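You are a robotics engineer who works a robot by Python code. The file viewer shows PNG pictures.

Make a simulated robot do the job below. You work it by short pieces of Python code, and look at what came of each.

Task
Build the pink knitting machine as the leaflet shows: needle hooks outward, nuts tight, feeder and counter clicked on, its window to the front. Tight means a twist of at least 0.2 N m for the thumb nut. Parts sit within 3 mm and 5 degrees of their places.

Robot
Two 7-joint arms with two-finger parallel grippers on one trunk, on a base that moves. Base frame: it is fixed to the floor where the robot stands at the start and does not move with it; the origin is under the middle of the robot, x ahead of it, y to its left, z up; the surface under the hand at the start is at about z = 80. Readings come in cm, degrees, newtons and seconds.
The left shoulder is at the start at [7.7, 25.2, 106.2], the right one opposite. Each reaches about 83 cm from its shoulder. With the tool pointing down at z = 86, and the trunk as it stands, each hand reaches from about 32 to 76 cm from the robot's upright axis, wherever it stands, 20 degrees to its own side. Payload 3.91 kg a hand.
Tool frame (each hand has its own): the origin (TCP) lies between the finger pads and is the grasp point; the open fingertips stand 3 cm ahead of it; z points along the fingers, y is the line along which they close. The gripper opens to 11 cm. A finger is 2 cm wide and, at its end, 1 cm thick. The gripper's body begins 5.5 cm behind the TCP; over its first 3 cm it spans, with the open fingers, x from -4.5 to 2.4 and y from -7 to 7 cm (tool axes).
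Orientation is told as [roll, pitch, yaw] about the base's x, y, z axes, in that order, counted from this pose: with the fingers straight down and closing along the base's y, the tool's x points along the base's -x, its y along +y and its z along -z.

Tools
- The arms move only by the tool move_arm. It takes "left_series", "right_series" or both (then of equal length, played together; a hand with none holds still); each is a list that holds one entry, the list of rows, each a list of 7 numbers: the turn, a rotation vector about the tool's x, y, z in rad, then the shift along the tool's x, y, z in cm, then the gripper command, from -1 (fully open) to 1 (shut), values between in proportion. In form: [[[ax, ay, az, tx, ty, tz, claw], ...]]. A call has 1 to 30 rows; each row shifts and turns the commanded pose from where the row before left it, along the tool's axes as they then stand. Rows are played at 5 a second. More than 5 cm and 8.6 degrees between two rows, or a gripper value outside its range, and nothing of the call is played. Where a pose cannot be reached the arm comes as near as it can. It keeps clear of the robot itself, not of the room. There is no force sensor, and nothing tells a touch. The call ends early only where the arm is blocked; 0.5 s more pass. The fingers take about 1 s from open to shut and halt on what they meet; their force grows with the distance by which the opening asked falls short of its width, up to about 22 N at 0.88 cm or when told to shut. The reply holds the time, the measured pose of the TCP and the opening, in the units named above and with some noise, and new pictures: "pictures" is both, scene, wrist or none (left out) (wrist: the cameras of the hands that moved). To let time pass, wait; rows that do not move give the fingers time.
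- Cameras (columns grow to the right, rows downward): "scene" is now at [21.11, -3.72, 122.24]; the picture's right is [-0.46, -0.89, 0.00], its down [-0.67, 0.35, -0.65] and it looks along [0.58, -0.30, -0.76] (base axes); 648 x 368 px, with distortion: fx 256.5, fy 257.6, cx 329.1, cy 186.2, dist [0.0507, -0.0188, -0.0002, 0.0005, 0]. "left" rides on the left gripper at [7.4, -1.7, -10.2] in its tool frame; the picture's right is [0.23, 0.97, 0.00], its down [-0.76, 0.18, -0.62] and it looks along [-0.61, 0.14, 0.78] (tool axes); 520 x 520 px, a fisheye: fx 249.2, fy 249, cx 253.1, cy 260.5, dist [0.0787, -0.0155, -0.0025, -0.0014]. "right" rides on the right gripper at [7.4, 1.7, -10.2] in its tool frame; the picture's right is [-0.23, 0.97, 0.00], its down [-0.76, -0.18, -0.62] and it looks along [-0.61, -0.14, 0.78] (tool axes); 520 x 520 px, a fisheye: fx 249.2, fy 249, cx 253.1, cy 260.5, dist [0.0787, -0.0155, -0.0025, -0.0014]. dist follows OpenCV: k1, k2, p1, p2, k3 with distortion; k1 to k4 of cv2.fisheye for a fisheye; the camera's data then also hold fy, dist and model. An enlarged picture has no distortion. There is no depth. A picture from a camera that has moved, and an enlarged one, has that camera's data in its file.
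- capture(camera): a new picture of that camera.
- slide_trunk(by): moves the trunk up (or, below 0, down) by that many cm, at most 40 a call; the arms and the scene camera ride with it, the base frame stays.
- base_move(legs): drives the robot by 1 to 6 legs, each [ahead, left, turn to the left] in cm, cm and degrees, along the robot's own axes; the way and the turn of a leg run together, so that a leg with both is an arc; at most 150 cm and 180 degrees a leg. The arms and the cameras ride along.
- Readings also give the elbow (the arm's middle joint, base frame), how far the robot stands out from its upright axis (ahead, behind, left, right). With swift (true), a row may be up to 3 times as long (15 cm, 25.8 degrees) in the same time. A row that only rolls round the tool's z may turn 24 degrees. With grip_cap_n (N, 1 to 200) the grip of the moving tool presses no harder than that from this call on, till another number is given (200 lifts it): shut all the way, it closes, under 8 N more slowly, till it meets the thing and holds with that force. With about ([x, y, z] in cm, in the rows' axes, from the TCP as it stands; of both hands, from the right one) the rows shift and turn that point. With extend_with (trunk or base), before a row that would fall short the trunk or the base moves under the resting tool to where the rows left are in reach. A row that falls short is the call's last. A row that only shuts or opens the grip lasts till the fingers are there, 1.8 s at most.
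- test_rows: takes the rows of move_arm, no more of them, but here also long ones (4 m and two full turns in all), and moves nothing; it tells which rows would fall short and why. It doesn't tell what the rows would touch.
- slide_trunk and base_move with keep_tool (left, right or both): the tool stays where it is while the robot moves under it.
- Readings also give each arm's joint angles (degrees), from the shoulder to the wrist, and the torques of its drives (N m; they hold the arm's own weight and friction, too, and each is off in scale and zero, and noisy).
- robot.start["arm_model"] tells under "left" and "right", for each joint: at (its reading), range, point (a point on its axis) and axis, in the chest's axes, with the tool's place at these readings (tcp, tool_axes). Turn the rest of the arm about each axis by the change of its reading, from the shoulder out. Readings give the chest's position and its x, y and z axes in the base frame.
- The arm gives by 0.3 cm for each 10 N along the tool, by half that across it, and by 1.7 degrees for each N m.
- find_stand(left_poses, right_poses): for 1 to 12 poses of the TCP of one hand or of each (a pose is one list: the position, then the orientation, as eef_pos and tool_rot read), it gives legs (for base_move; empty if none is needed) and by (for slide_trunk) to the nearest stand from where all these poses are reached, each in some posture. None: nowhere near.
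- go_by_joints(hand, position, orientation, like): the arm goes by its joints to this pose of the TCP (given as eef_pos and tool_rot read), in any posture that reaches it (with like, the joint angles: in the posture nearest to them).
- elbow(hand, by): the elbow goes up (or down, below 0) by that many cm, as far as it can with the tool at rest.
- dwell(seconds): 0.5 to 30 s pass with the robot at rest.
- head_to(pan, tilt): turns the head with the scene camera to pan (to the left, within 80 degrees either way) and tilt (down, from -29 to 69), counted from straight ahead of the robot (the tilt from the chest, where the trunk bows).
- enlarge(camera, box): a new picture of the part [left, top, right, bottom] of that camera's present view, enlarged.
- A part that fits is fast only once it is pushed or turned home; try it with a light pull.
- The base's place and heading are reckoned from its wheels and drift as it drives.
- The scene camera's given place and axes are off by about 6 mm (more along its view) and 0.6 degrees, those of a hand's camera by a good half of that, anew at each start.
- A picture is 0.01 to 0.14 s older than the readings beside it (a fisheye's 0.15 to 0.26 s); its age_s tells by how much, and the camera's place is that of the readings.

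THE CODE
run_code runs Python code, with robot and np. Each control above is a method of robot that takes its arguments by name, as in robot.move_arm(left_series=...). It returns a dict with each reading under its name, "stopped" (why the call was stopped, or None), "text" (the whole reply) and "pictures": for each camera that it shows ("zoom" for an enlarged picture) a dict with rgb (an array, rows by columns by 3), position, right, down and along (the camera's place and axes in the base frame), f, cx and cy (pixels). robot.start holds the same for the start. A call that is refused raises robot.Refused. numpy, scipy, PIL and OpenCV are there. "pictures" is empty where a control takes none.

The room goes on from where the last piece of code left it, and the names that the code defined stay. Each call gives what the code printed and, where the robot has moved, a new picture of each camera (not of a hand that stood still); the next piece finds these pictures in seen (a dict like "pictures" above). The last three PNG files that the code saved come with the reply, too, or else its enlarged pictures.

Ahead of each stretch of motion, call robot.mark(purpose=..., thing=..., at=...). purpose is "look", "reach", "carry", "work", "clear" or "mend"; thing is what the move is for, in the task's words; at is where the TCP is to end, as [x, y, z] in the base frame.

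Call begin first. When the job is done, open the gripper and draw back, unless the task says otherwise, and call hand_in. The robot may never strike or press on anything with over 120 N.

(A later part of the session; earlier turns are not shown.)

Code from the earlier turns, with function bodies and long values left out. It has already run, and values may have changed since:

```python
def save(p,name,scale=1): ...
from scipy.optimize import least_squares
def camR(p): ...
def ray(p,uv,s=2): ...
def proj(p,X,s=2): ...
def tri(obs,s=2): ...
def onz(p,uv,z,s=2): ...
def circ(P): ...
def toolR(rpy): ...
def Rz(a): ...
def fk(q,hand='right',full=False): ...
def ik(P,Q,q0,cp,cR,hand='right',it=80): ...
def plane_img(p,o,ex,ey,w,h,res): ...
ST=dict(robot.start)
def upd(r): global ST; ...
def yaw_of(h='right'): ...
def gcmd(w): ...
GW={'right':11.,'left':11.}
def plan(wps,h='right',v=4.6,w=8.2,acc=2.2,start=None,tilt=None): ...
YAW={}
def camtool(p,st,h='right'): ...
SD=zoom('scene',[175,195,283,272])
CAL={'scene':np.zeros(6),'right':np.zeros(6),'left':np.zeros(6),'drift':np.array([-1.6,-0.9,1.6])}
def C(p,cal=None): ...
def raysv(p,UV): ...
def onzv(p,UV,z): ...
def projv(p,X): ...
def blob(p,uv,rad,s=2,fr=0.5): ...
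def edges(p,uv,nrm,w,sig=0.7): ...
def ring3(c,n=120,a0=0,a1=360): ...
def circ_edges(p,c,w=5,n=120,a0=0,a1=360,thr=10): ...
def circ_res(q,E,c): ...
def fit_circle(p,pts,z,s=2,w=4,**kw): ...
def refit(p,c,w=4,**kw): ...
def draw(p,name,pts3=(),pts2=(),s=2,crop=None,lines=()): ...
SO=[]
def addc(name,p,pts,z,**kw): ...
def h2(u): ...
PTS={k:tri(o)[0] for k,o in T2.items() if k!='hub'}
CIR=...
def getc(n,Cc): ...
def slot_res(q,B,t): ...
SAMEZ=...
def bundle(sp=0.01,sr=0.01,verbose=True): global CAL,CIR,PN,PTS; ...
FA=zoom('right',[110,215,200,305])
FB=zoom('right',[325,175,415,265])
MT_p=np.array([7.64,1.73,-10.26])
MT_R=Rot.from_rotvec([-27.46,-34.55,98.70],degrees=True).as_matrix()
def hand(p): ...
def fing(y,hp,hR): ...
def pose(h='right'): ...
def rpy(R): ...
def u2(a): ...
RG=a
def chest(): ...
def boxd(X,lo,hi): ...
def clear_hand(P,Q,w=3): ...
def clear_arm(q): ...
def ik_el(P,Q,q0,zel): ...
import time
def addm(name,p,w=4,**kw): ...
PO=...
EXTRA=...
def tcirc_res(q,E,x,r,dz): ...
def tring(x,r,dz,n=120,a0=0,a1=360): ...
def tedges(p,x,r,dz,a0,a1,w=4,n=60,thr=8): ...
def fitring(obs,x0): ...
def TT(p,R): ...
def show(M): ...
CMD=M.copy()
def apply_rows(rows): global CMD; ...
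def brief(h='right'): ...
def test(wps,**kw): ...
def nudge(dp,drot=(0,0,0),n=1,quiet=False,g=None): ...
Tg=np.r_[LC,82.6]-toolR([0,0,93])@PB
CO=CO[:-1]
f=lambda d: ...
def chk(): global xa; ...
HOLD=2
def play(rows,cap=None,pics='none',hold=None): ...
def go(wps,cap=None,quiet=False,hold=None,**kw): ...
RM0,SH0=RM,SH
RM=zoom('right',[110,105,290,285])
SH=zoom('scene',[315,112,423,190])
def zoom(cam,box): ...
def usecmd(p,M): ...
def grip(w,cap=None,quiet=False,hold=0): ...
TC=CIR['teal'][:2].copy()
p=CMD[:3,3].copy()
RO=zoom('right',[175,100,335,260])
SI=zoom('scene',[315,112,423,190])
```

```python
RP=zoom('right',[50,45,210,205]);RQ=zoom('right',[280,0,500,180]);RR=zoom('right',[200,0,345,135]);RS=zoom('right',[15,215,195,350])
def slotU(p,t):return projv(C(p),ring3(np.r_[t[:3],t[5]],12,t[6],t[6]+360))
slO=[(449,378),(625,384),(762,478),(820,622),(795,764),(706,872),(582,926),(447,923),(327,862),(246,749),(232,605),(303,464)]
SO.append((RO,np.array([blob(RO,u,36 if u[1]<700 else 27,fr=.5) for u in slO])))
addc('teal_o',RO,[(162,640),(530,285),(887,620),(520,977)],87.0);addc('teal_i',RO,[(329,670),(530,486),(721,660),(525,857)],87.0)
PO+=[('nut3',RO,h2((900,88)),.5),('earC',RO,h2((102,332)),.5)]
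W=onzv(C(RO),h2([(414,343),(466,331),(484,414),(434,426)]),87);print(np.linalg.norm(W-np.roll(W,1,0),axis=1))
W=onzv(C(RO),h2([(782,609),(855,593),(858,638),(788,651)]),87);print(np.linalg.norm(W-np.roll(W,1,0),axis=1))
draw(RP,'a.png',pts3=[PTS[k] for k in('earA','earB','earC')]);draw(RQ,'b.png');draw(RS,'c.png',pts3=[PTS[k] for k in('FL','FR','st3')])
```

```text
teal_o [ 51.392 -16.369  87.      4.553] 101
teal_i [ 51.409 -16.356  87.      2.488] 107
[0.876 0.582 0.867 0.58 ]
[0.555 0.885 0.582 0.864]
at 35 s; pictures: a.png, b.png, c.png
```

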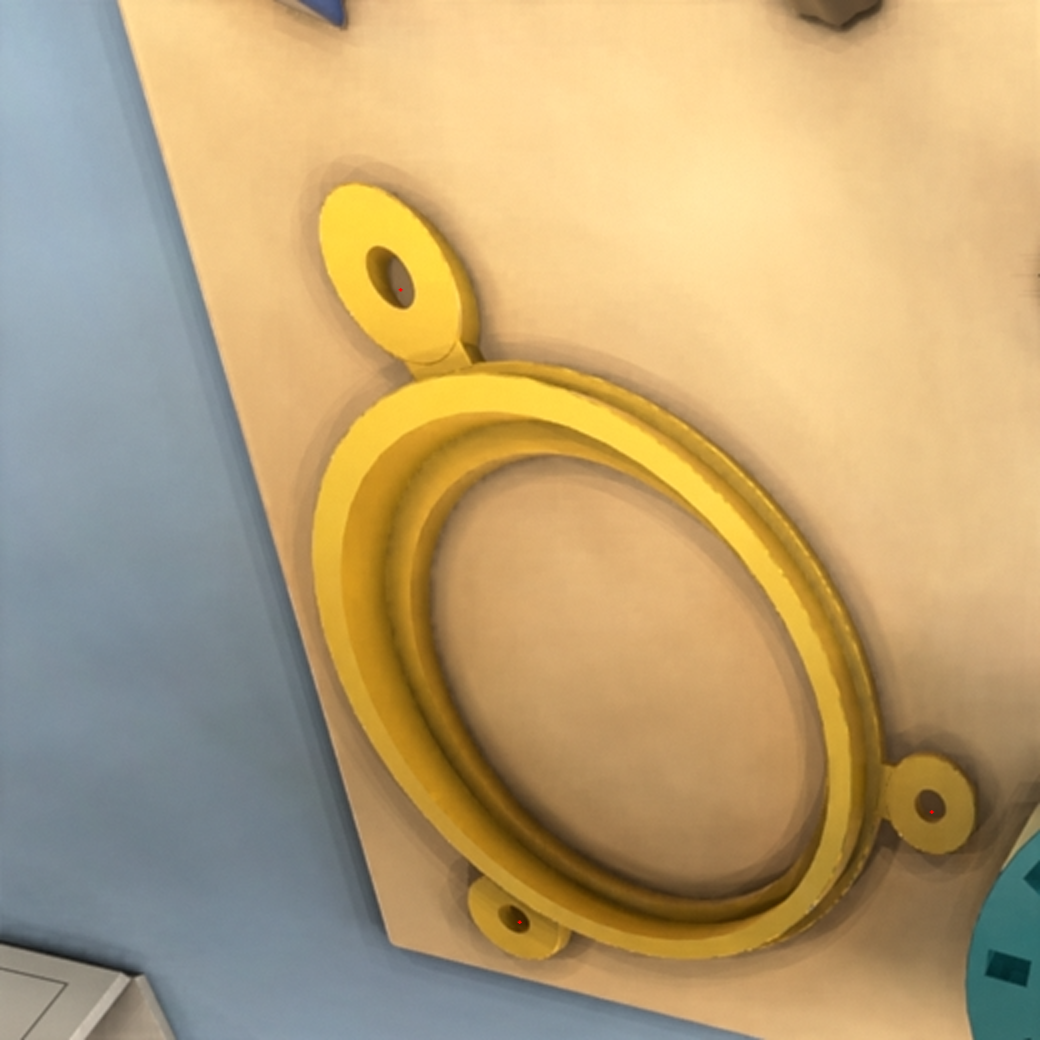

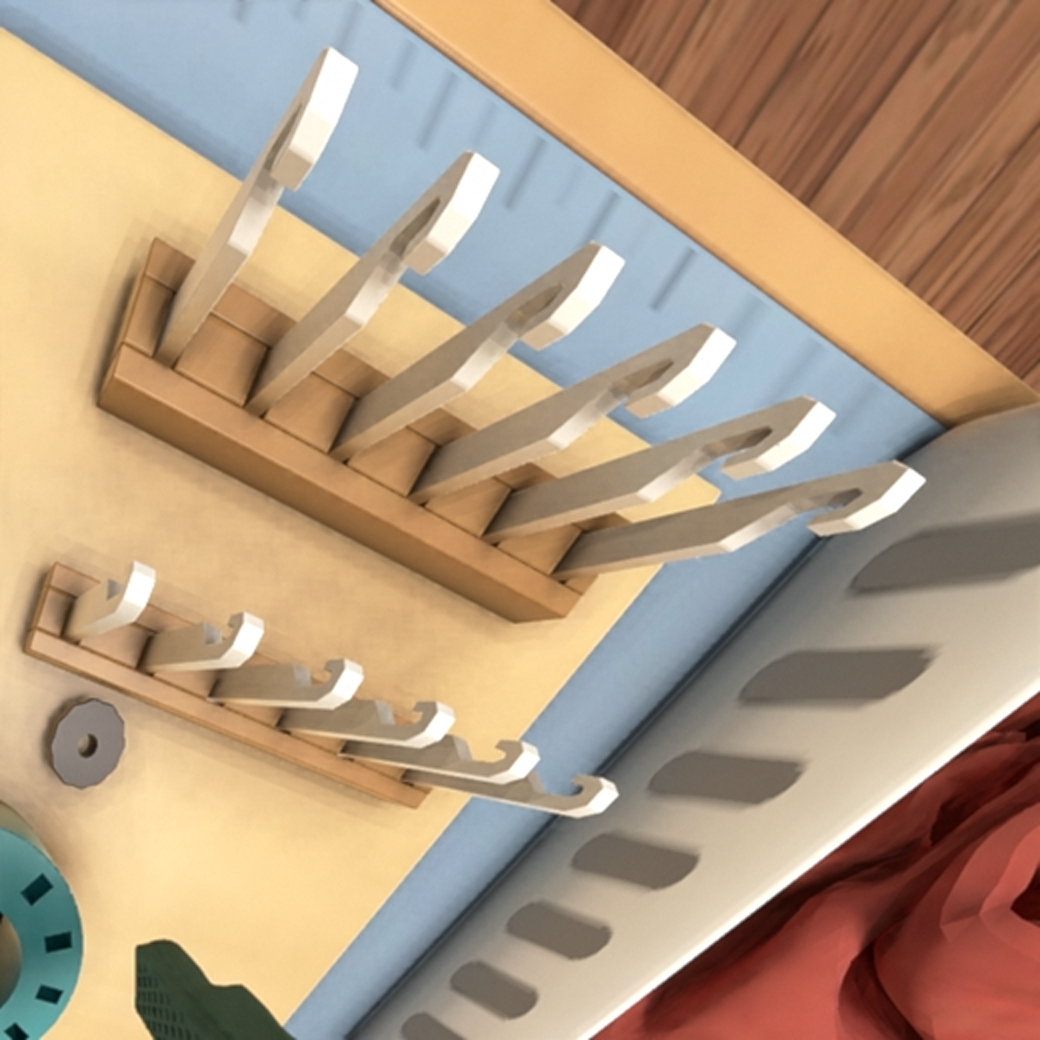

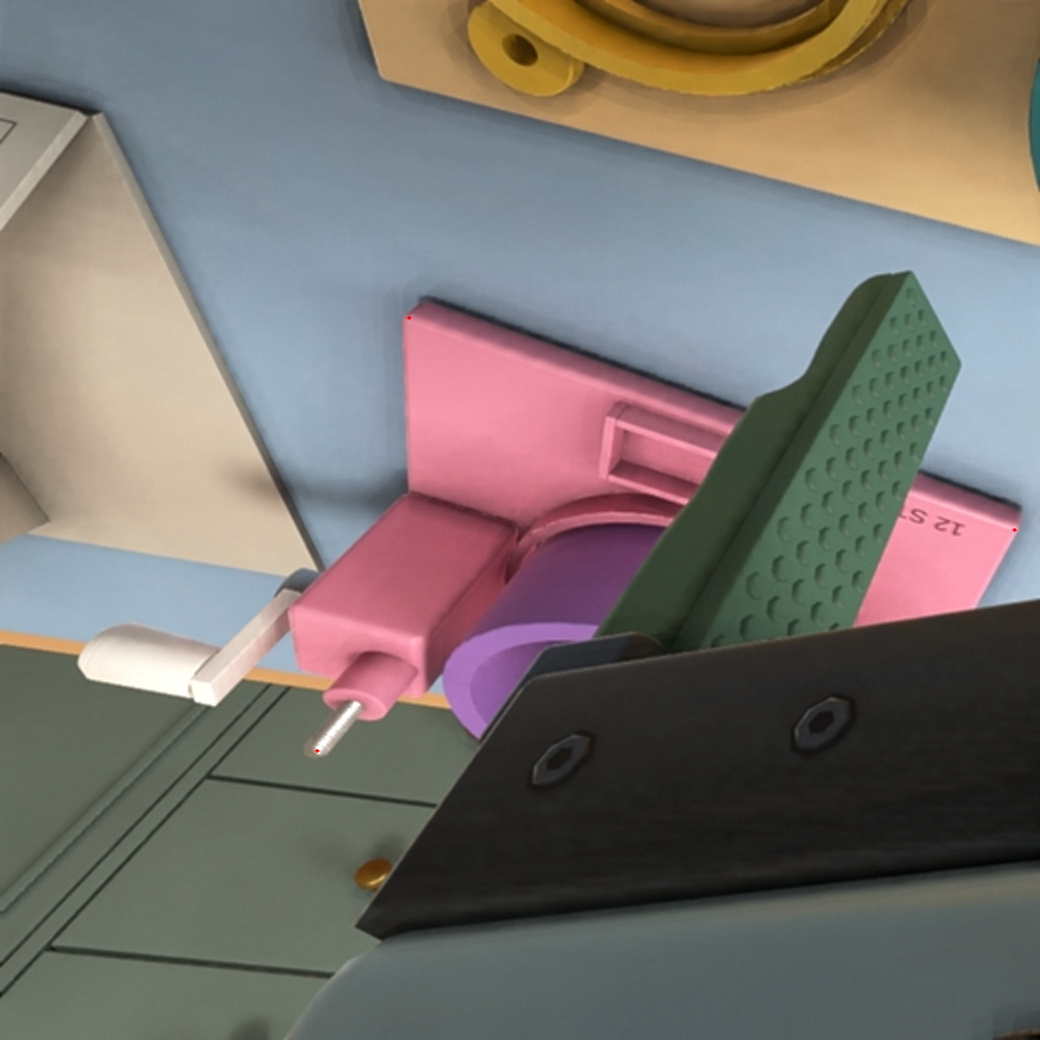

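```python
PO+=[('earA',RP,h2((514,918)),.5),('earB',RP,h2((390,277)),.5),('earC',RP,h2((930,806)),.5),('matfar',RP,h2((390,944)),.3),('nut3',RQ,h2((88,743)),.5),('st3',RS,h2((316,750)),.5),('FR',RS,h2((406,317)),.3),('FL',RS,h2((1019,528)),.3)]
usecmd(RM0,TT(Tg,toolR([0,0,93])))
CO.append(('hub',RM0,refit(RM0,getc('hub',CIR),8)[1]))
CIR['purm']=np.array([79.88,-23.675,86.15,5.384,4.6])
addc('purm_o',SI,[(468,255),(650,138),(839,270),(660,387)],86.15);addc('purm_i',SI,[(495,255),(650,154),(811,268),(660,365)],86.15)
addc('hub',SI,[(571,312),(645,266),(717,315),(645,362)],83.95,w=3)
EXTRA.append(lambda P,c:np.r_[(c['purm'][3:5]-c['pur'][3:5])/.005,(c['purm'][:2]-c['hub'][:2])/.04])
def bundle(verbose=True,good=(.03,.04)):
    global CAL,PTS,CIR,PN
    keyf=lambda p:(p['cam'],)+tuple(p['position'])+tuple(p['along'])
    views=[o[1] for o in PO]+[o[1] for o in CO]+[o[0] for o in SO]
    sig={}
    for p in views: sig[keyf(p)]=(.04,.04) if p['cam']=='scene' else good if p.get('good') else (.15,.12)
    keys=list(sig)
    PN={k:np.zeros(6) for k in keys}
    ds=[CAL,PTS,CIR,PN];x0=np.concatenate([v for d in ds for v in d.values()])
    def un(x):
        i=0;o=[]
        for d in ds:
            n={}
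            for k,v in d.items():n[k]=x[i:i+len(v)];i+=len(v)
            o.append(n)
        return o
    def f(x,parts=False):
        cal,P,Cc,pn=un(x);cache={};R=[];nm=[]
        def cam(p):
            if id(p) not in cache:
                c2=dict(cal);c2[p['cam']]=cal[p['cam']]+pn[keyf(p)];cache[id(p)]=C(p,c2)
            return cache[id(p)]
        for k,p,u,w in PO:R.append((projv(cam(p),P[k])[0]-u)*w/.4);nm.append(k+' '+p['cam'])
        for k,p,E in CO:R.append(circ_res(cam(p),E[::3],getc(k,Cc))/.8);nm.append(k+' '+p['cam'])
        for o in SO:R.append(slot_res(cam(o[0]),o[1],Cc[o[2] if len(o)>2 else 'teal'])/.5);nm.append('slots '+o[0]['cam'])
        for g in SAMEZ:R.append(np.diff([P[k][2] for k in g])/.02);nm.append('z'+g[0])
        for fn in EXTRA:R.append(fn(P,Cc));nm.append('extra')
        R.append(cal['scene']/.5);R.append(cal['right']/.25);R.append(cal['left']/.25);nm+=['prior']*3
        R.append(np.concatenate([v/np.repeat(sig[k],3) for k,v in pn.items()]));nm.append('pn')
        return (R,nm) if parts else np.concatenate(R)
    s=least_squares(f,x0,loss='soft_l1',f_scale=1.5,x_scale='jac',max_nfev=25)
    CAL,PTS,CIR,PN=un(s.x);cov=np.linalg.pinv(s.jac.T@s.jac);sd=un(np.sqrt(np.diag(cov)))
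    print('cost',s.cost,len(s.fun))
    for k in CAL:print(k,CAL[k],'+-',sd[0][k])
    if verbose:
        for k in PTS:print(k,PTS[k],sd[1][k])
        for k in CIR:print(k,CIR[k],sd[2][k][:3])
        for k in PN:print(k[0],np.round(k[1:4],1),sig[k],PN[k])
        print([(n,round(float(np.sqrt((r**2).mean())),1)) for r,n in zip(*f(s.x,True)) if np.sqrt((r**2).mean())>1.2])
t0=time.time();bundle();print(time.time()-t0)
```

```text
purm_o [ 79.896 -23.641  86.15    5.389] 113
purm_i [ 79.935 -23.624  86.15    4.591] 111
hub [ 79.917 -23.674  83.95    2.099] 112
cost 104.93523421756849 1437
scene [ 0.201  0.214 -0.603  0.377 -0.542 -0.196] +- [0.152 0.169 0.197 0.059 0.093 0.097]
right [ 0.175  0.168  0.314 -0.1    0.143 -0.078] +- [0.092 0.158 0.165 0.064 0.089 0.104]
left [ 0.21   0.135  0.118 -0.151  0.168 -0.121] +- [0.181 0.18  0.203 0.179 0.174 0.162]
drift [-1.853 -0.436  1.349] +- [0.115 0.121 0.076]
earA [ 60.306 -31.002  81.542] [0.096 0.096 0.225]
earB [ 48.963 -34.064  81.541] [0.105 0.107 0.224]
earC [ 52.    -22.708  81.538] [0.087 0.088 0.225]
nut1 [ 41.064 -28.921  82.311] [0.105 0.106 0.223]
nut2 [ 42.289 -22.995  82.313] [0.097 0.098 0.223]
nut3 [ 43.777 -15.075  82.315] [0.087 0.088 0.223]
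eye [ 41.513 -34.681  84.185] [0.114 0.115 0.226]
st1 [ 73.524 -20.315  89.173] [0.082 0.082 0.22 ]
st2 [ 85.271 -19.643  89.17 ] [0.092 0.088 0.219]
st3 [ 79.973 -30.154  89.166] [0.097 0.094 0.219]
pt1 [ 73.525 -20.318  87.606] [0.083 0.082 0.222]
pt2 [ 85.27  -19.641  87.606] [0.092 0.088 0.222]
pt3 [ 79.972 -30.158  87.605] [0.098 0.095 0.222]
peg [ 79.069 -16.082  89.869] [0.159 0.139 0.276]
FL [ 69.628 -14.863  81.26 ] [0.084 0.089 0.231]
FR [ 70.599 -33.136  81.261] [0.101 0.099 0.23 ]
BL [ 86.858 -13.883  81.259] [0.107 0.101 0.231]
matfar [ 63.294 -34.146  80.865] [0.11  0.105 0.236]
matFL [53.212  3.353 80.865] [0.093 0.107 0.237]
cnt1 [ 46.796 -37.028  83.469] [0.121 0.128 0.235]
cnt2 [ 43.425 -37.923  83.467] [0.122 0.131 0.235]
pur [47.364 -5.236 85.899  5.365  4.584] [0.077 0.078 0.219]
teal [ 51.265 -16.037  87.187   4.506   2.46    3.694  15.048] [0.079 0.079 0.218]
hub [ 79.585 -23.376  84.109   2.1  ] [0.084 0.083 0.221]
lip [ 79.59  -23.378  82.316   5.834   5.438] [0.084 0.083 0.223]
purm [ 79.567 -23.341  86.317   5.368   4.582] [0.091 0.085 0.223]
scene [ 21.9  -4.6 124.3] (0.04, 0.04) [ 0.013 -0.006 -0.001 -0.001  0.013  0.008]
left [ 42.6  -2.5 115.6] (0.15, 0.12) [ 0.069  0.047  0.041 -0.033  0.036 -0.027]
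right [ 25.  -26.8 126.1] (0.15, 0.12) [ 0.115 -0.028  0.016 -0.017  0.053 -0.048]
scene [ 28.6 -44.6 134. ] (0.04, 0.04) [-0.007 -0.002 -0.004  0.019 -0.01  -0.008]
right [ 52.8 -48.  137. ] (0.15, 0.12) [-0.037  0.004 -0.048  0.046  0.08  -0.014]
right [ 43.1 -13.2 106.7] (0.15, 0.12) [ 0.007  0.046 -0.089 -0.049  0.027 -0.121]
right [ 38.7 -10.2  96.6] (0.15, 0.12) [-0.067  0.136 -0.112  0.122  0.014 -0.059]
right [ 73.  -32.3 107.9] (0.15, 0.12) [-0.063  0.154 -0.007 -0.036  0.079 -0.   ]
scene [ 28.6 -44.5 133.9] (0.04, 0.04) [ 0.001  0.004  0.001 -0.009  0.002 -0.   ]
right [ 44.9 -20.5 103.8] (0.03, 0.04) [-0.002  0.004  0.01  -0.019 -0.028  0.023]
right [ 73.4 -31.5  98.2] (0.03, 0.04) [ 0.007 -0.013  0.002  0.011  0.002  0.001]
scene [ 28.6 -44.6 134. ] (0.04, 0.04) [-0.006  0.005  0.001 -0.005 -0.008 -0.   ]
[('nut3 right', 1.4)]
36.30819606781006
at 35 s; pictures: none, as the robot has not moved
```

```python
def Ct(p,cal=None):
    q=dict(p);q['position']=MT_p.copy();q['right'],q['down'],q['along']=MT_R.T;q['ep']=1;q['cam']='right';return C(q,cal)
print(projv(Ct(FA),[[1,5.6,3],[1,-5.6,3]])*2)
FO=[(FA,h2((629,181)),1,-1,11.0),(FA,h2((768,436)),-1,-1,11.0),(FB,h2((196,278)),1,1,11.0),(FB,h2((194,563)),-1,1,11.0),(RS,h2((911,269)),1,-1,10.82),(RS,h2((963,364)),-1,-1,10.82),
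(RG,(np.array([419,378.])+.5)/1.6-.5,1,-1,2.65),(RG,(np.array([592,340.])+.5)/1.6-.5,1,1,2.65)]
def fres(cal,w,b):
    return np.concatenate([(projv(Ct(p,cal),[sx*w,sy*(o/2+b),3])[0]-u)/(p['f']/16*.015) for p,u,sx,sy,o in FO])
def ff(x):
    cal=dict(CAL);cal['right']=np.r_[x[:3],CAL['right'][3:]];return fres(cal,x[3],x[4])
s=least_squares(ff,[0,0,0,1,.13]);print(s.x,s.fun)
print('cam in tool',MT_p+MT_R@s.x[:3],'bundle',MT_p+MT_R@CAL['right'][:3])
```

```text
[[2500.786 -223.042]
 [ 613.315  176.748]]
[0.067 0.126 0.413 0.985 0.071] [ 0.845  0.923  0.119  0.697  0.497 -0.563  0.102 -1.282  0.771 -0.031 -0.085  0.854 -1.302 -1.006 -0.891  0.616]
cam in tool [  7.278   1.715 -10.015] bundle [  7.282   1.827 -10.119]
at 35 s; pictures: none, as the robot has not moved
```

```python
RPRI=s.x[:3].copy()
import inspect
def bundle(verbose=True,good=(.03,.04),nf=15):
    global CAL,PTS,CIR,PN
    keyf=lambda p:(p['cam'],)+tuple(p['position'])+tuple(p['along'])
    views=[o[1] for o in PO]+[o[1] for o in CO]+[o[0] for o in SO]
    sig={}
    for p in views: sig[keyf(p)]=(.04,.04) if p['cam']=='scene' else good if p.get('good') else (.15,.12)
    PN={k:PN.get(k,np.zeros(6)) for k in sig}
    ds=[CAL,PTS,CIR,PN];x0=np.concatenate([v for d in ds for v in d.values()])
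    def un(x):
        i=0;o=[]
        for d in ds:
            n={}
            for k,v in d.items():n[k]=x[i:i+len(v)];i+=len(v)
            o.append(n)
        return o
    def f(x,parts=False):
        cal,P,Cc,pn=un(x);cache={};R=[];nm=[]
        def cam(p):
            if id(p) not in cache:
                c2=dict(cal);c2[p['cam']]=cal[p['cam']]+pn[keyf(p)];cache[id(p)]=C(p,c2)
            return cache[id(p)]
        for k,p,u,w in PO:R.append((projv(cam(p),P[k])[0]-u)*w/.4);nm.append(k+' '+p['cam'])
        for k,p,E in CO:R.append(circ_res(cam(p),E[::3],getc(k,Cc))/.8);nm.append(k+' '+p['cam'])
        for o in SO:R.append(slot_res(cam(o[0]),o[1],Cc[o[2] if len(o)>2 else 'teal'])/.5);nm.append('slots '+o[0]['cam'])
        for g in SAMEZ:R.append(np.diff([P[k][2] for k in g])/.02);nm.append('z'+g[0])
        for fn in EXTRA:R.append(fn(P,Cc));nm.append('extra')
        R.append(cal['scene']/.5);R.append(np.r_[(cal['right'][:3]-RPRI)/.02,cal['right'][3:]/.25]);R.append(cal['left']/.25);nm+=['prior']*3
        R.append(np.concatenate([v/np.repeat(sig[k],3) for k,v in pn.items()]));nm.append('pn')
        return (R,nm) if parts else np.concatenate(R)
    s=least_squares(f,x0,loss='soft_l1',f_scale=1.5,x_scale='jac',max_nfev=nf,ftol=1e-4)
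    CAL,PTS,CIR,PN=un(s.x);cov=np.linalg.pinv(s.jac.T@s.jac);sd=un(np.sqrt(np.diag(cov)))
    print('cost',s.cost,len(s.fun))
    for k in CAL:print(k,CAL[k],'+-',sd[0][k])
    if verbose:
        for k in PTS:print(k,PTS[k],end='; ')
        print()
        for k in CIR:print(k,CIR[k],sd[2][k][:3])
        for k in PN:
            if sig[k]==good:print(k[0],np.round(k[1:4],1),PN[k])
        print([(n,round(float(np.sqrt((r**2).mean())),1)) for r,n in zip(*f(s.x,True)) if np.sqrt((r**2).mean())>1.2])
bundle()
```

```text
cost 104.54970558243605 1437
scene [ 0.341  0.243 -0.485  0.381 -0.608 -0.265] +- [0.087 0.07  0.083 0.059 0.076 0.079]
right [ 0.072  0.126  0.413 -0.099  0.207 -0.148] +- [0.02  0.02  0.02  0.064 0.071 0.087]
left [ 0.119  0.069  0.159 -0.146  0.211 -0.179] +- [0.154 0.152 0.166 0.178 0.175 0.158]
drift [-1.797 -0.376  1.353] +- [0.073 0.095 0.076]
earA [ 60.402 -31.032  81.444]; earB [ 49.066 -34.113  81.443]; earC [ 52.082 -22.753  81.44 ]; nut1 [ 41.157 -28.985  82.215]; nut2 [ 42.372 -23.058  82.216]; nut3 [ 43.847 -15.134  82.218]; eye [ 41.615 -34.744  84.091]; st1 [ 73.604 -20.32   89.07 ]; st2 [ 85.35  -19.628  89.067]; st3 [ 80.07  -30.149  89.063]; pt1 [ 73.605 -20.323  87.503]; pt2 [ 85.35  -19.626  87.503]; pt3 [ 80.068 -30.153  87.501]; peg [ 79.14  -16.08   89.769]; FL [ 69.698 -14.876  81.159]; FR [ 70.699 -33.147  81.16 ]; BL [ 86.927 -13.866  81.158]; matfar [ 63.395 -34.171  80.768]; matFL [53.251  3.308 80.768]; cnt1 [ 46.901 -37.08   83.376]; cnt2 [ 43.532 -37.981  83.375]; 
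pur [47.418 -5.289 85.8    5.365  4.584] [0.044 0.046 0.051]
teal [ 51.337 -16.084  87.088   4.505   2.46    3.694  15.144] [0.034 0.036 0.047]
hub [ 79.671 -23.371  84.006   2.1  ] [0.044 0.048 0.054]
lip [ 79.675 -23.372  82.213   5.835   5.439] [0.045 0.048 0.057]
purm [ 79.652 -23.337  86.214   5.368   4.582] [0.058 0.052 0.064]
right [ 44.9 -20.5 103.8] [ 0.007  0.013  0.012 -0.023 -0.023  0.022]
right [ 73.4 -31.5  98.2] [ 0.008 -0.025 -0.002  0.015  0.002  0.002]
[('nut3 right', 1.4)]
at 35 s; pictures: none, as the robot has not moved
```

```python
TC=CIR['teal'][:2].copy();MC=CIR['hub'][:2].copy()
MA=np.degrees(np.angle(sum(complex(*(PTS[k][:2]-MC))*np.exp(-1j*np.radians(a)) for k,a in(('st1',150),('st2',30),('st3',-90)))));print('machine angle',MA)
y_pick=30+CIR['teal'][6]
robot.mark(purpose='reach',thing='teal cylinder',at=[TC[0],TC[1],89.1])
go([dict(p=np.r_[TC,91.5],yaw=y_pick,b=1,v=2),dict(p=np.r_[TC,89.1],v=2)],hold=1)
grip(0)
robot.mark(purpose='carry',thing='teal cylinder',at=[MC[0],MC[1],89.5])
wp=[dict(p=np.r_[TC+[.3,0],100.3],b=3.5,v=3),dict(p=np.r_[MC,100],yaw=30+MA,b=1.2,v=4),dict(p=np.r_[MC,95.0],v=2)]
test(wp)
```

```text
machine angle 3.354228391038288
t 36.1 pos [ 51.373 -15.904  88.86 ] rpy [ 0.05  0.36 45.15] err [ 0.035  0.181 -0.24 ] [-0.22  0.29  0.01] w 10.82 q [123.8, 17.9, -123.5, 87.4, 103.8, -61.1, 79.2] elz 122.05 tq [17.61, 0.15, 6.92, -1.17, -0.06, 0.02, 0.07] 
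t 37.2 pos [ 51.349 -15.903  88.875] rpy [ 0.03  0.33 45.15] err [ 0.012  0.182 -0.225] [-0.22  0.25  0.  ] w 8.99 q [123.8, 17.9, -123.5, 87.4, 103.8, -61.2, 79.2] elz 122.05 tq [17.43, 0.16, 6.69, -1.14, 0.04, -0.07, -0.03] 
14 every row is in reach
at 37 s; pictures: scene, right
```

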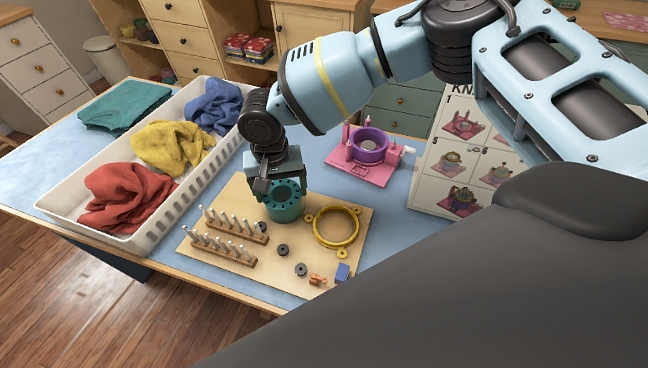

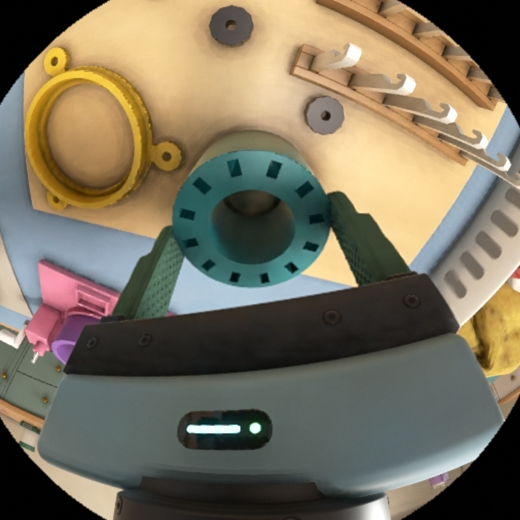

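```python
go(wp)
RT=zoom('right',[160,115,345,300]);SJ=zoom('scene',[315,95,423,173])
save(RT,'a.png',2);save(SJ,'b.png',2);print(clear_arm(ST['right_joint angles']))
```

```text
t 40.6 pos [ 79.809 -23.334  94.872] rpy [ 0.03 -0.17 33.27] err [ 0.138  0.038 -0.128] [ 0.12 -0.12 -0.09] w 8.99 q [124.2, 44.2, -119.8, 69.8, 105.9, -73.2, 49.4] elz 121.99 tq [17.76, -3.23, 7.12, -1.57, 0.02, -0.05, 0.05] 
5.499907232914073
at 41 s; pictures: scene, right, a.png, b.png
```

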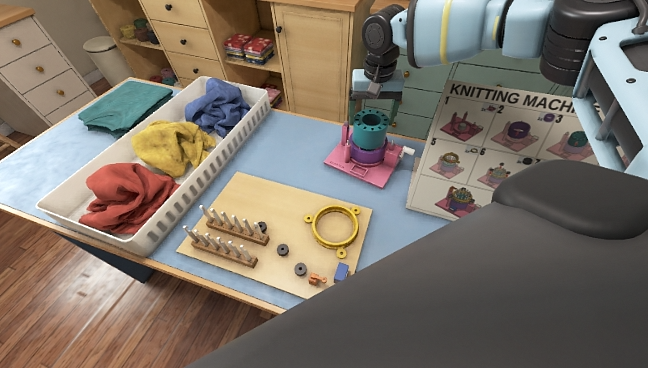

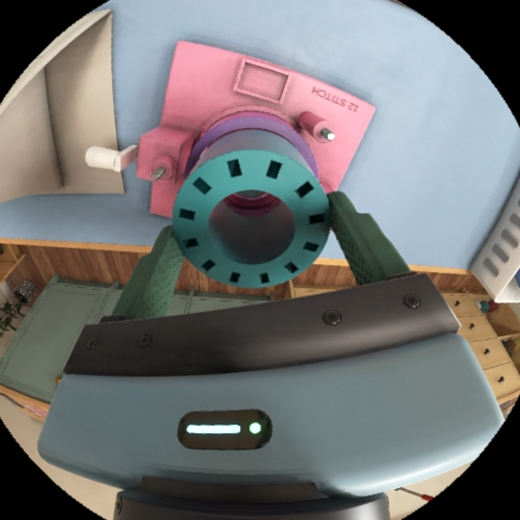

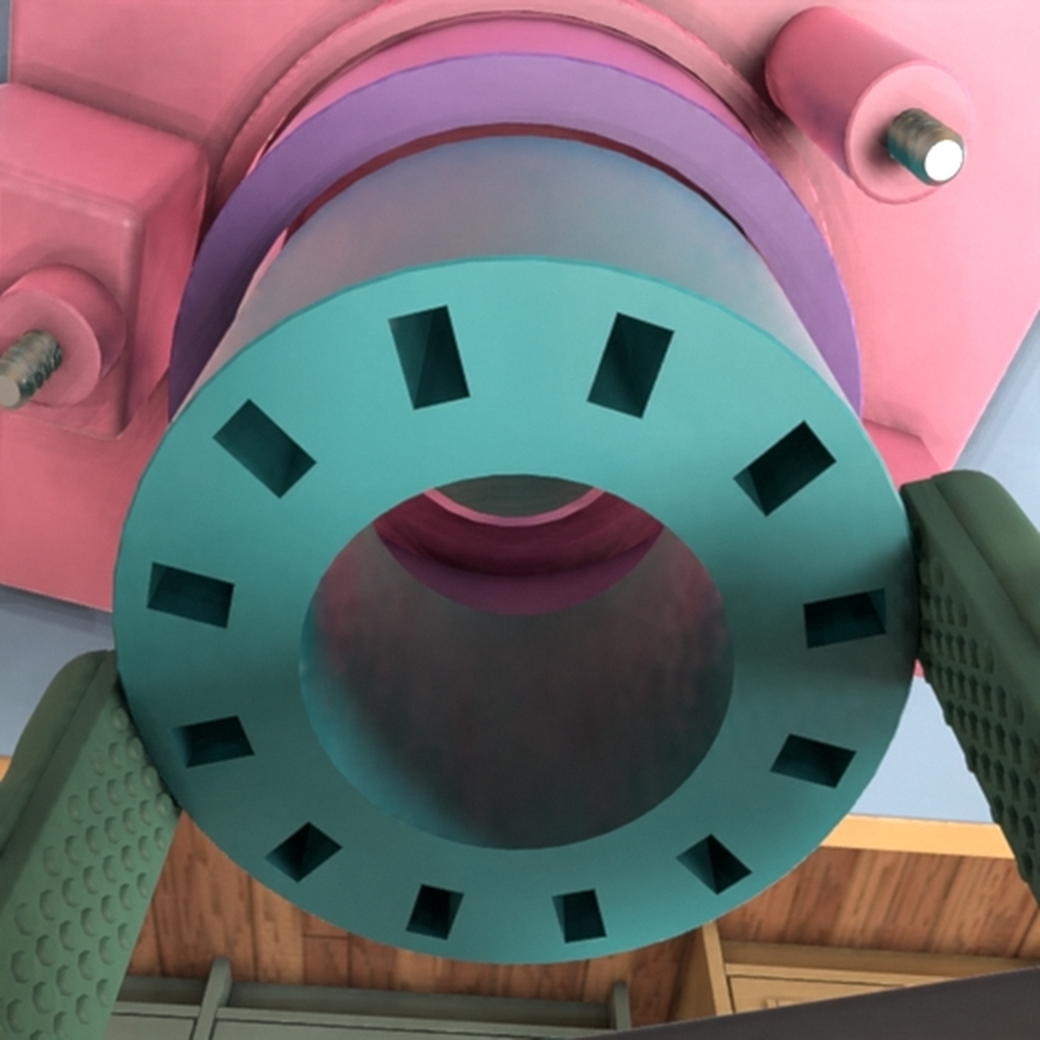

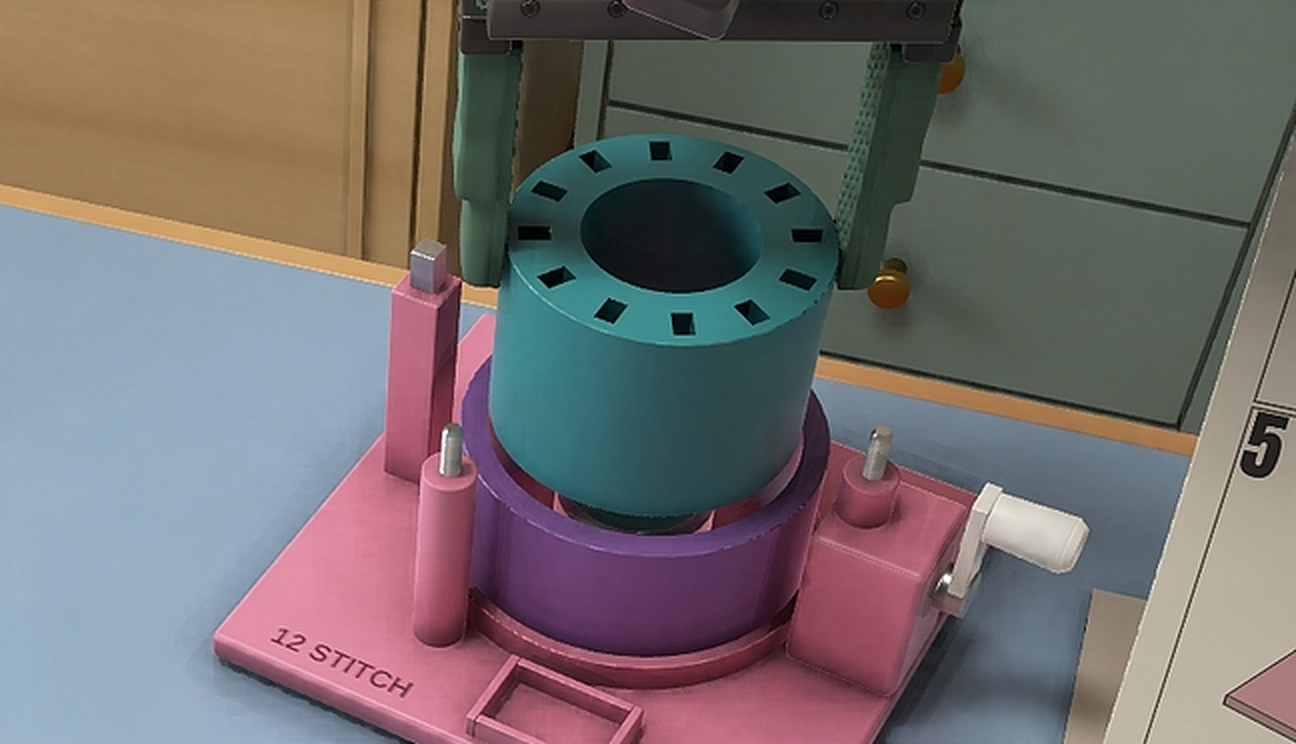

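```python
tro,tri_=CIR['teal'][3:5];TH=6.32
def fitcyl(obs,x0,h0):
    f=lambda x:np.concatenate([tcirc_res(C(p),E,x,r,-x[5]*b) for p,E,r,b in obs]+[[(x[5]-h0)/.03]])
    s=least_squares(f,x0,loss='cauchy',f_scale=.5);return s.x,np.median(abs(s.fun))
def fitshift(p,obs,z=0):
    f=lambda d:np.concatenate([circ_res(C(p),E,c+np.r_[d[0],d[1],0,0]) for E,c in obs])
    return least_squares(f,np.zeros(2),loss='cauchy',f_scale=.5).x
x0=np.r_[CMD[:3,3]-[0,0,2.0],0,0,TH]
for it in range(2):
    w=(8,3)[it]
    ob=[(RT,tedges(RT,x0,tro,0,0,360,w,120),tro,0),(RT,tedges(RT,x0,tri_,0,0,360,w,90),tri_,0),(RT,tedges(RT,x0,tro,-TH,165,255,w/2+1),tro,1),(RT,tedges(RT,x0,tri_,-TH,-10,80,w/2+1),tri_,1)]
    x0,m=fitcyl(ob,x0,TH)
XT=x0;print(XT,m,'bottom',tring(XT,0,-XT[5],1))
pe=[(circ_edges(RT,getc(n,CIR),6,80,135,290),getc(n,CIR)) for n in('purm_o','purm_i')]
print('purple in hand cam',CIR['purm'][:2]+fitshift(RT,pe))
pe2=[(circ_edges(SJ,getc(n,CIR),3,80,110,300),getc(n,CIR)) for n in('purm_o','purm_i')]
print('purple in scene',CIR['purm'][:2]+fitshift(SJ,pe2))
te=[(circ_edges(SJ,np.r_[XT[:3],tro],4,80),np.r_[XT[:3],tro]),(circ_edges(SJ,np.r_[XT[:3],tri_],4,80),np.r_[XT[:3],tri_])]
print('teal top in scene',XT[:2]+fitshift(SJ,te))
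cb=np.r_[tring(XT,0,-XT[5],1)[0],tro];print('teal bottom in scene',cb[:2]+fitshift(SJ,[(circ_edges(SJ,cb,3,80,130,280),cb)]))
B=np.array([blob(RT,u,40 if u[1]<700 else 28) for u in [(429,358),(631,365),(785,468),(845,619),(813,761),(713,865),(579,916),(434,912),(304,852),(214,742),(191,595),(265,448)]])
W=onzv(C(RT),B,XT[2]);print('slot angle',np.degrees(np.angle(np.exp(12j*np.arctan2(W[:,1]-XT[1],W[:,0]-XT[0])).sum()))/12)
draw(RT,'a.png',pts2=[o[1] for o in ob]+[e for e,c in pe],pts3=[PTS['st1'],PTS['st3']])
```

```text
[ 79.591 -23.407  93.127   0.076   0.06    6.05 ] 0.20612107185972284 bottom [[ 79.584 -23.399  87.077]]
purple in hand cam [ 79.653 -23.455]
purple in scene [ 79.682 -23.373]
teal top in scene [ 79.52  -23.379]
teal bottom in scene [ 79.47  -23.383]
slot angle 3.198592841054669
at 41 s; pictures: a.png
```

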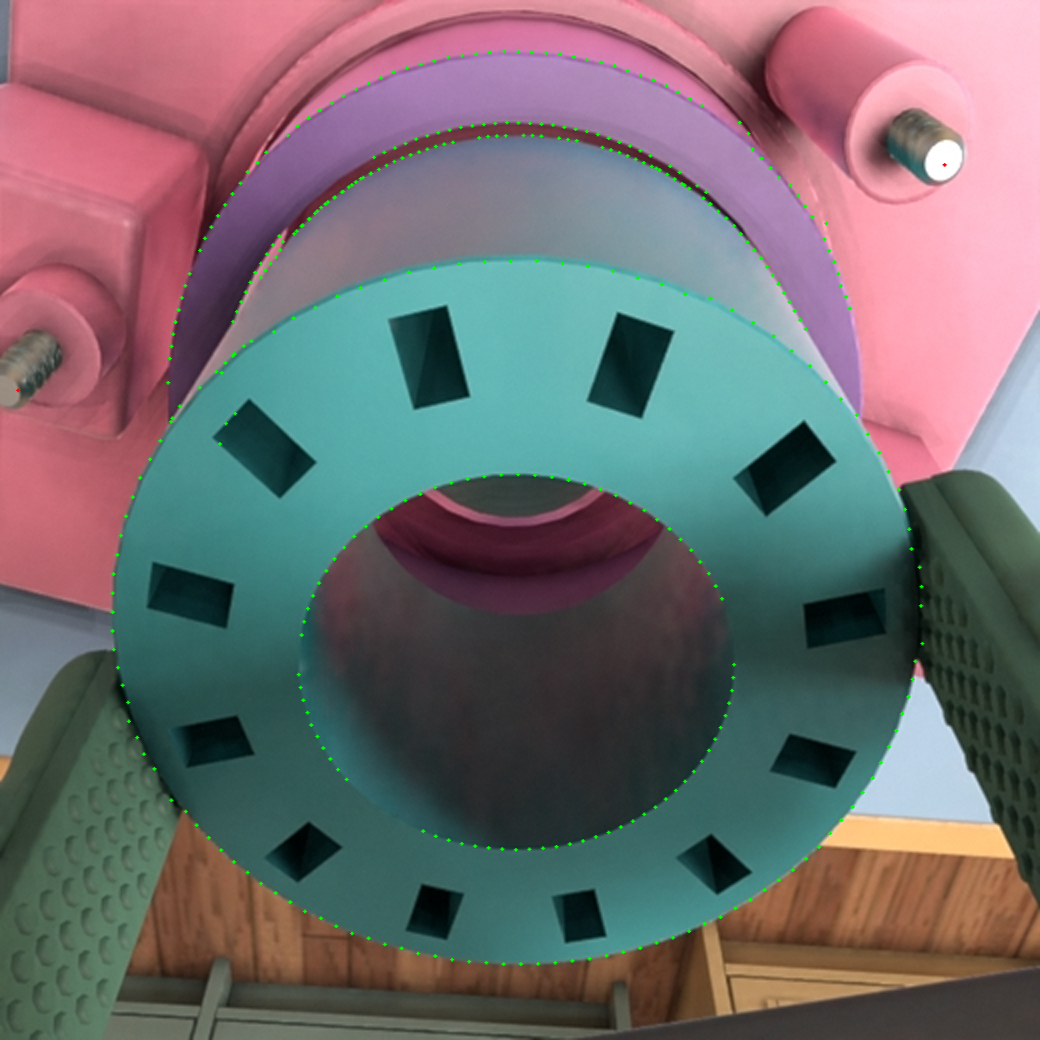

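```python
PO+=[('st1',RT,h2((942,160)),.8),('st3',RT,h2((8,389)),.5)]
CO+=[('purm_o',RT,pe[0][0]),('purm_i',RT,pe[1][0])]
p=CMD[:3,3]+[.04,-.065,0]
go([dict(p=p-[0,0,.3],v=.5),dict(p=p-[0,0,1.3],v=.5)],hold=1)
```

```text
t 41.5 pos [ 79.881 -23.429  93.605] rpy [ 0.07 -0.13 33.22] err [ 0.17   0.007 -0.095] [ 0.13 -0.07 -0.13] w 8.99 q [122.8, 44.2, -119.7, 69.5, 105.4, -72.1, 49.3] elz 121.25 tq [18.18, -2.88, 7.33, -1.51, -0.06, 0.03, 0.02]
at 42 s; pictures: scene, right
```

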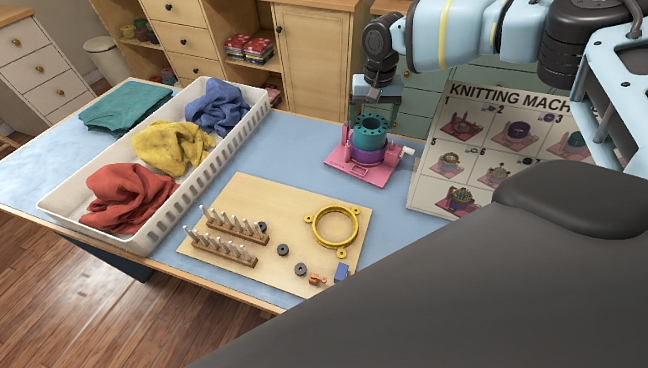

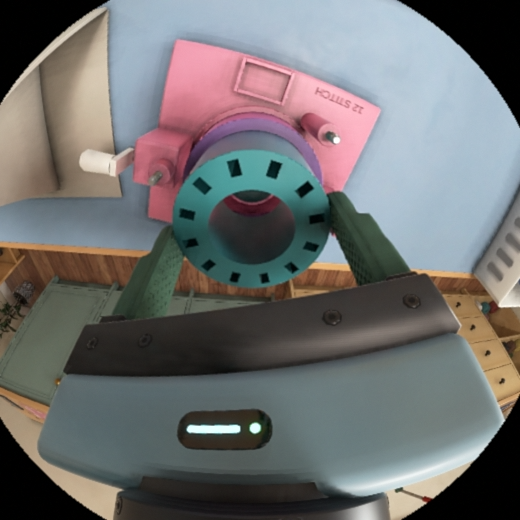

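```python
go([dict(p=np.r_[CMD[:2,3],89.52],v=.8)])
RU=zoom('right',[120,60,400,300]);save(RU,'a.png',2)
SK=zoom('scene',[315,112,423,190]);save(SK,'b.png',2)
```

```text
t 43.2 pos [ 79.96  -23.589  89.298] rpy [ 0.06 -0.15 33.13] err [ 0.249 -0.153 -0.222] [ 0.13 -0.09 -0.22] w 8.99 q [117.7, 43.4, -119.1, 67.7, 104.0, -68.2, 49.0] elz 118.94 tq [18.35, -0.51, 6.87, -1.23, 0.01, -0.03, 0.02]
at 43 s; pictures: scene, right, a.png, b.png
```

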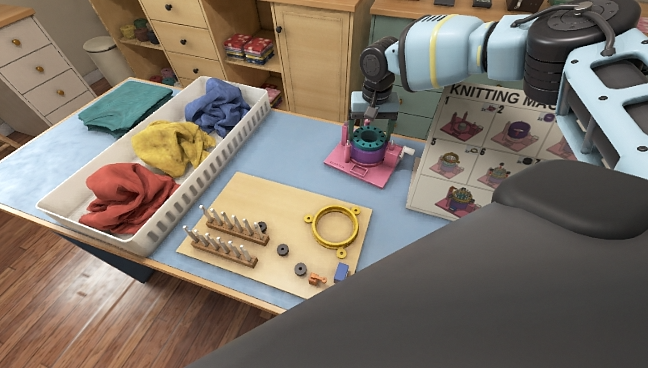

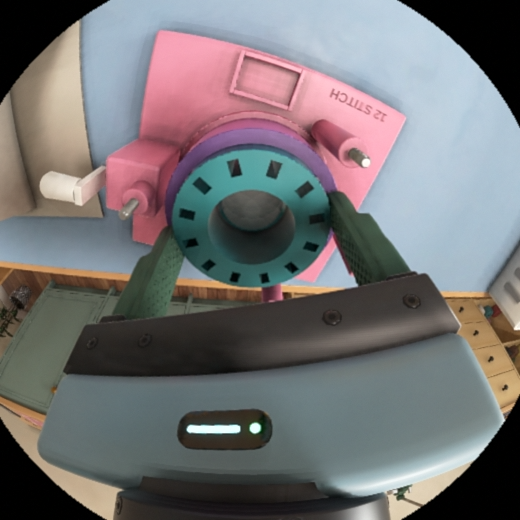

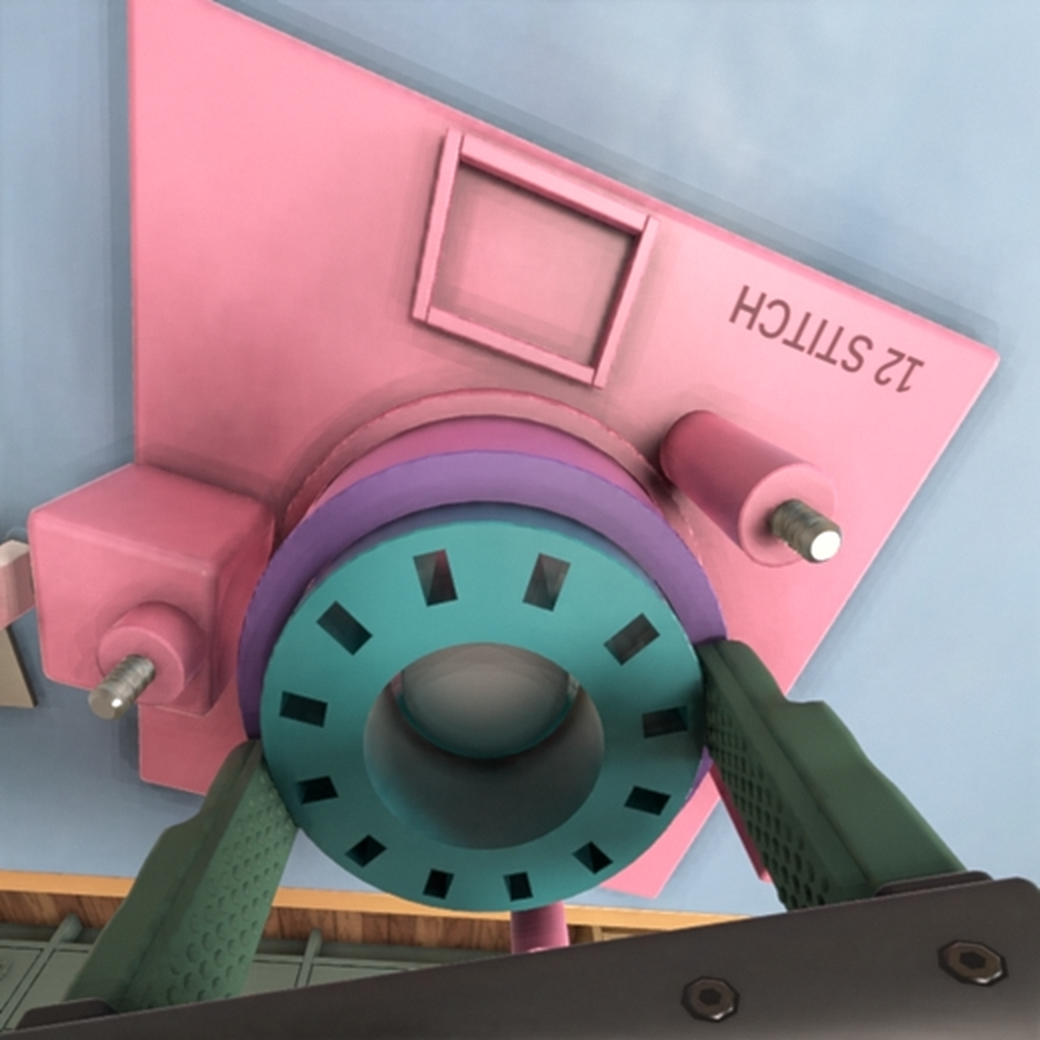

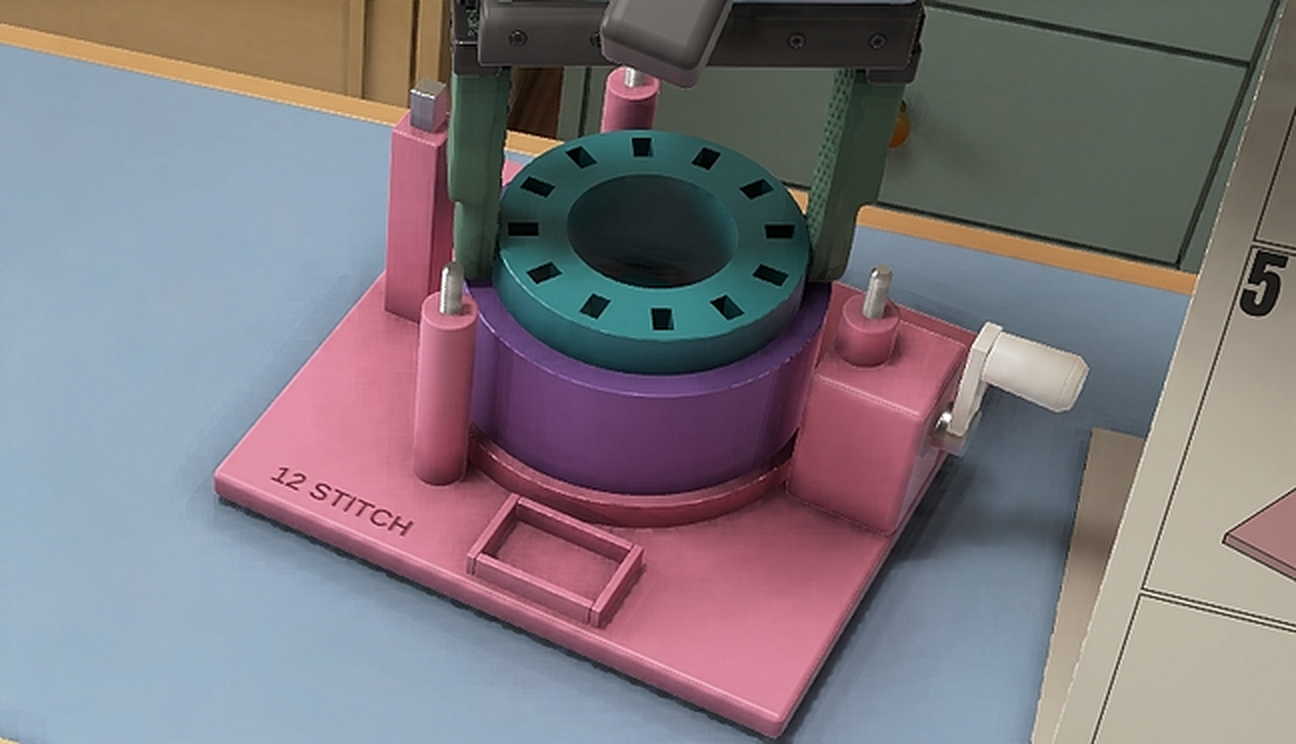

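```python
print(ST['chest position'],ST['trunk travel left (down, up)'],SK['position'],SK['along'])
PO+=[('st1',RU,h2((825,545)),.8),('st3',RU,h2((106,706)),.6),('FL',RU,h2((998,356)),.3)]
def Cn(p):
    k=(p['cam'],)+tuple(p['position'])+tuple(p['along']);c=dict(CAL);c[p['cam']]=CAL[p['cam']]+PN.get(k,0);return C(p,c)
draw(SD,'a.png',s=4,crop=(300,100,2000,1300));draw(RQ,'b.png',s=3,crop=(100,0,1500,1300))
```

```text
[19.15, -54.44, 118.77] [-43.9, 7.5] [ 28.45 -44.86 134.56] [ 0.512  0.341 -0.788]
at 43 s; pictures: a.png, b.png
```

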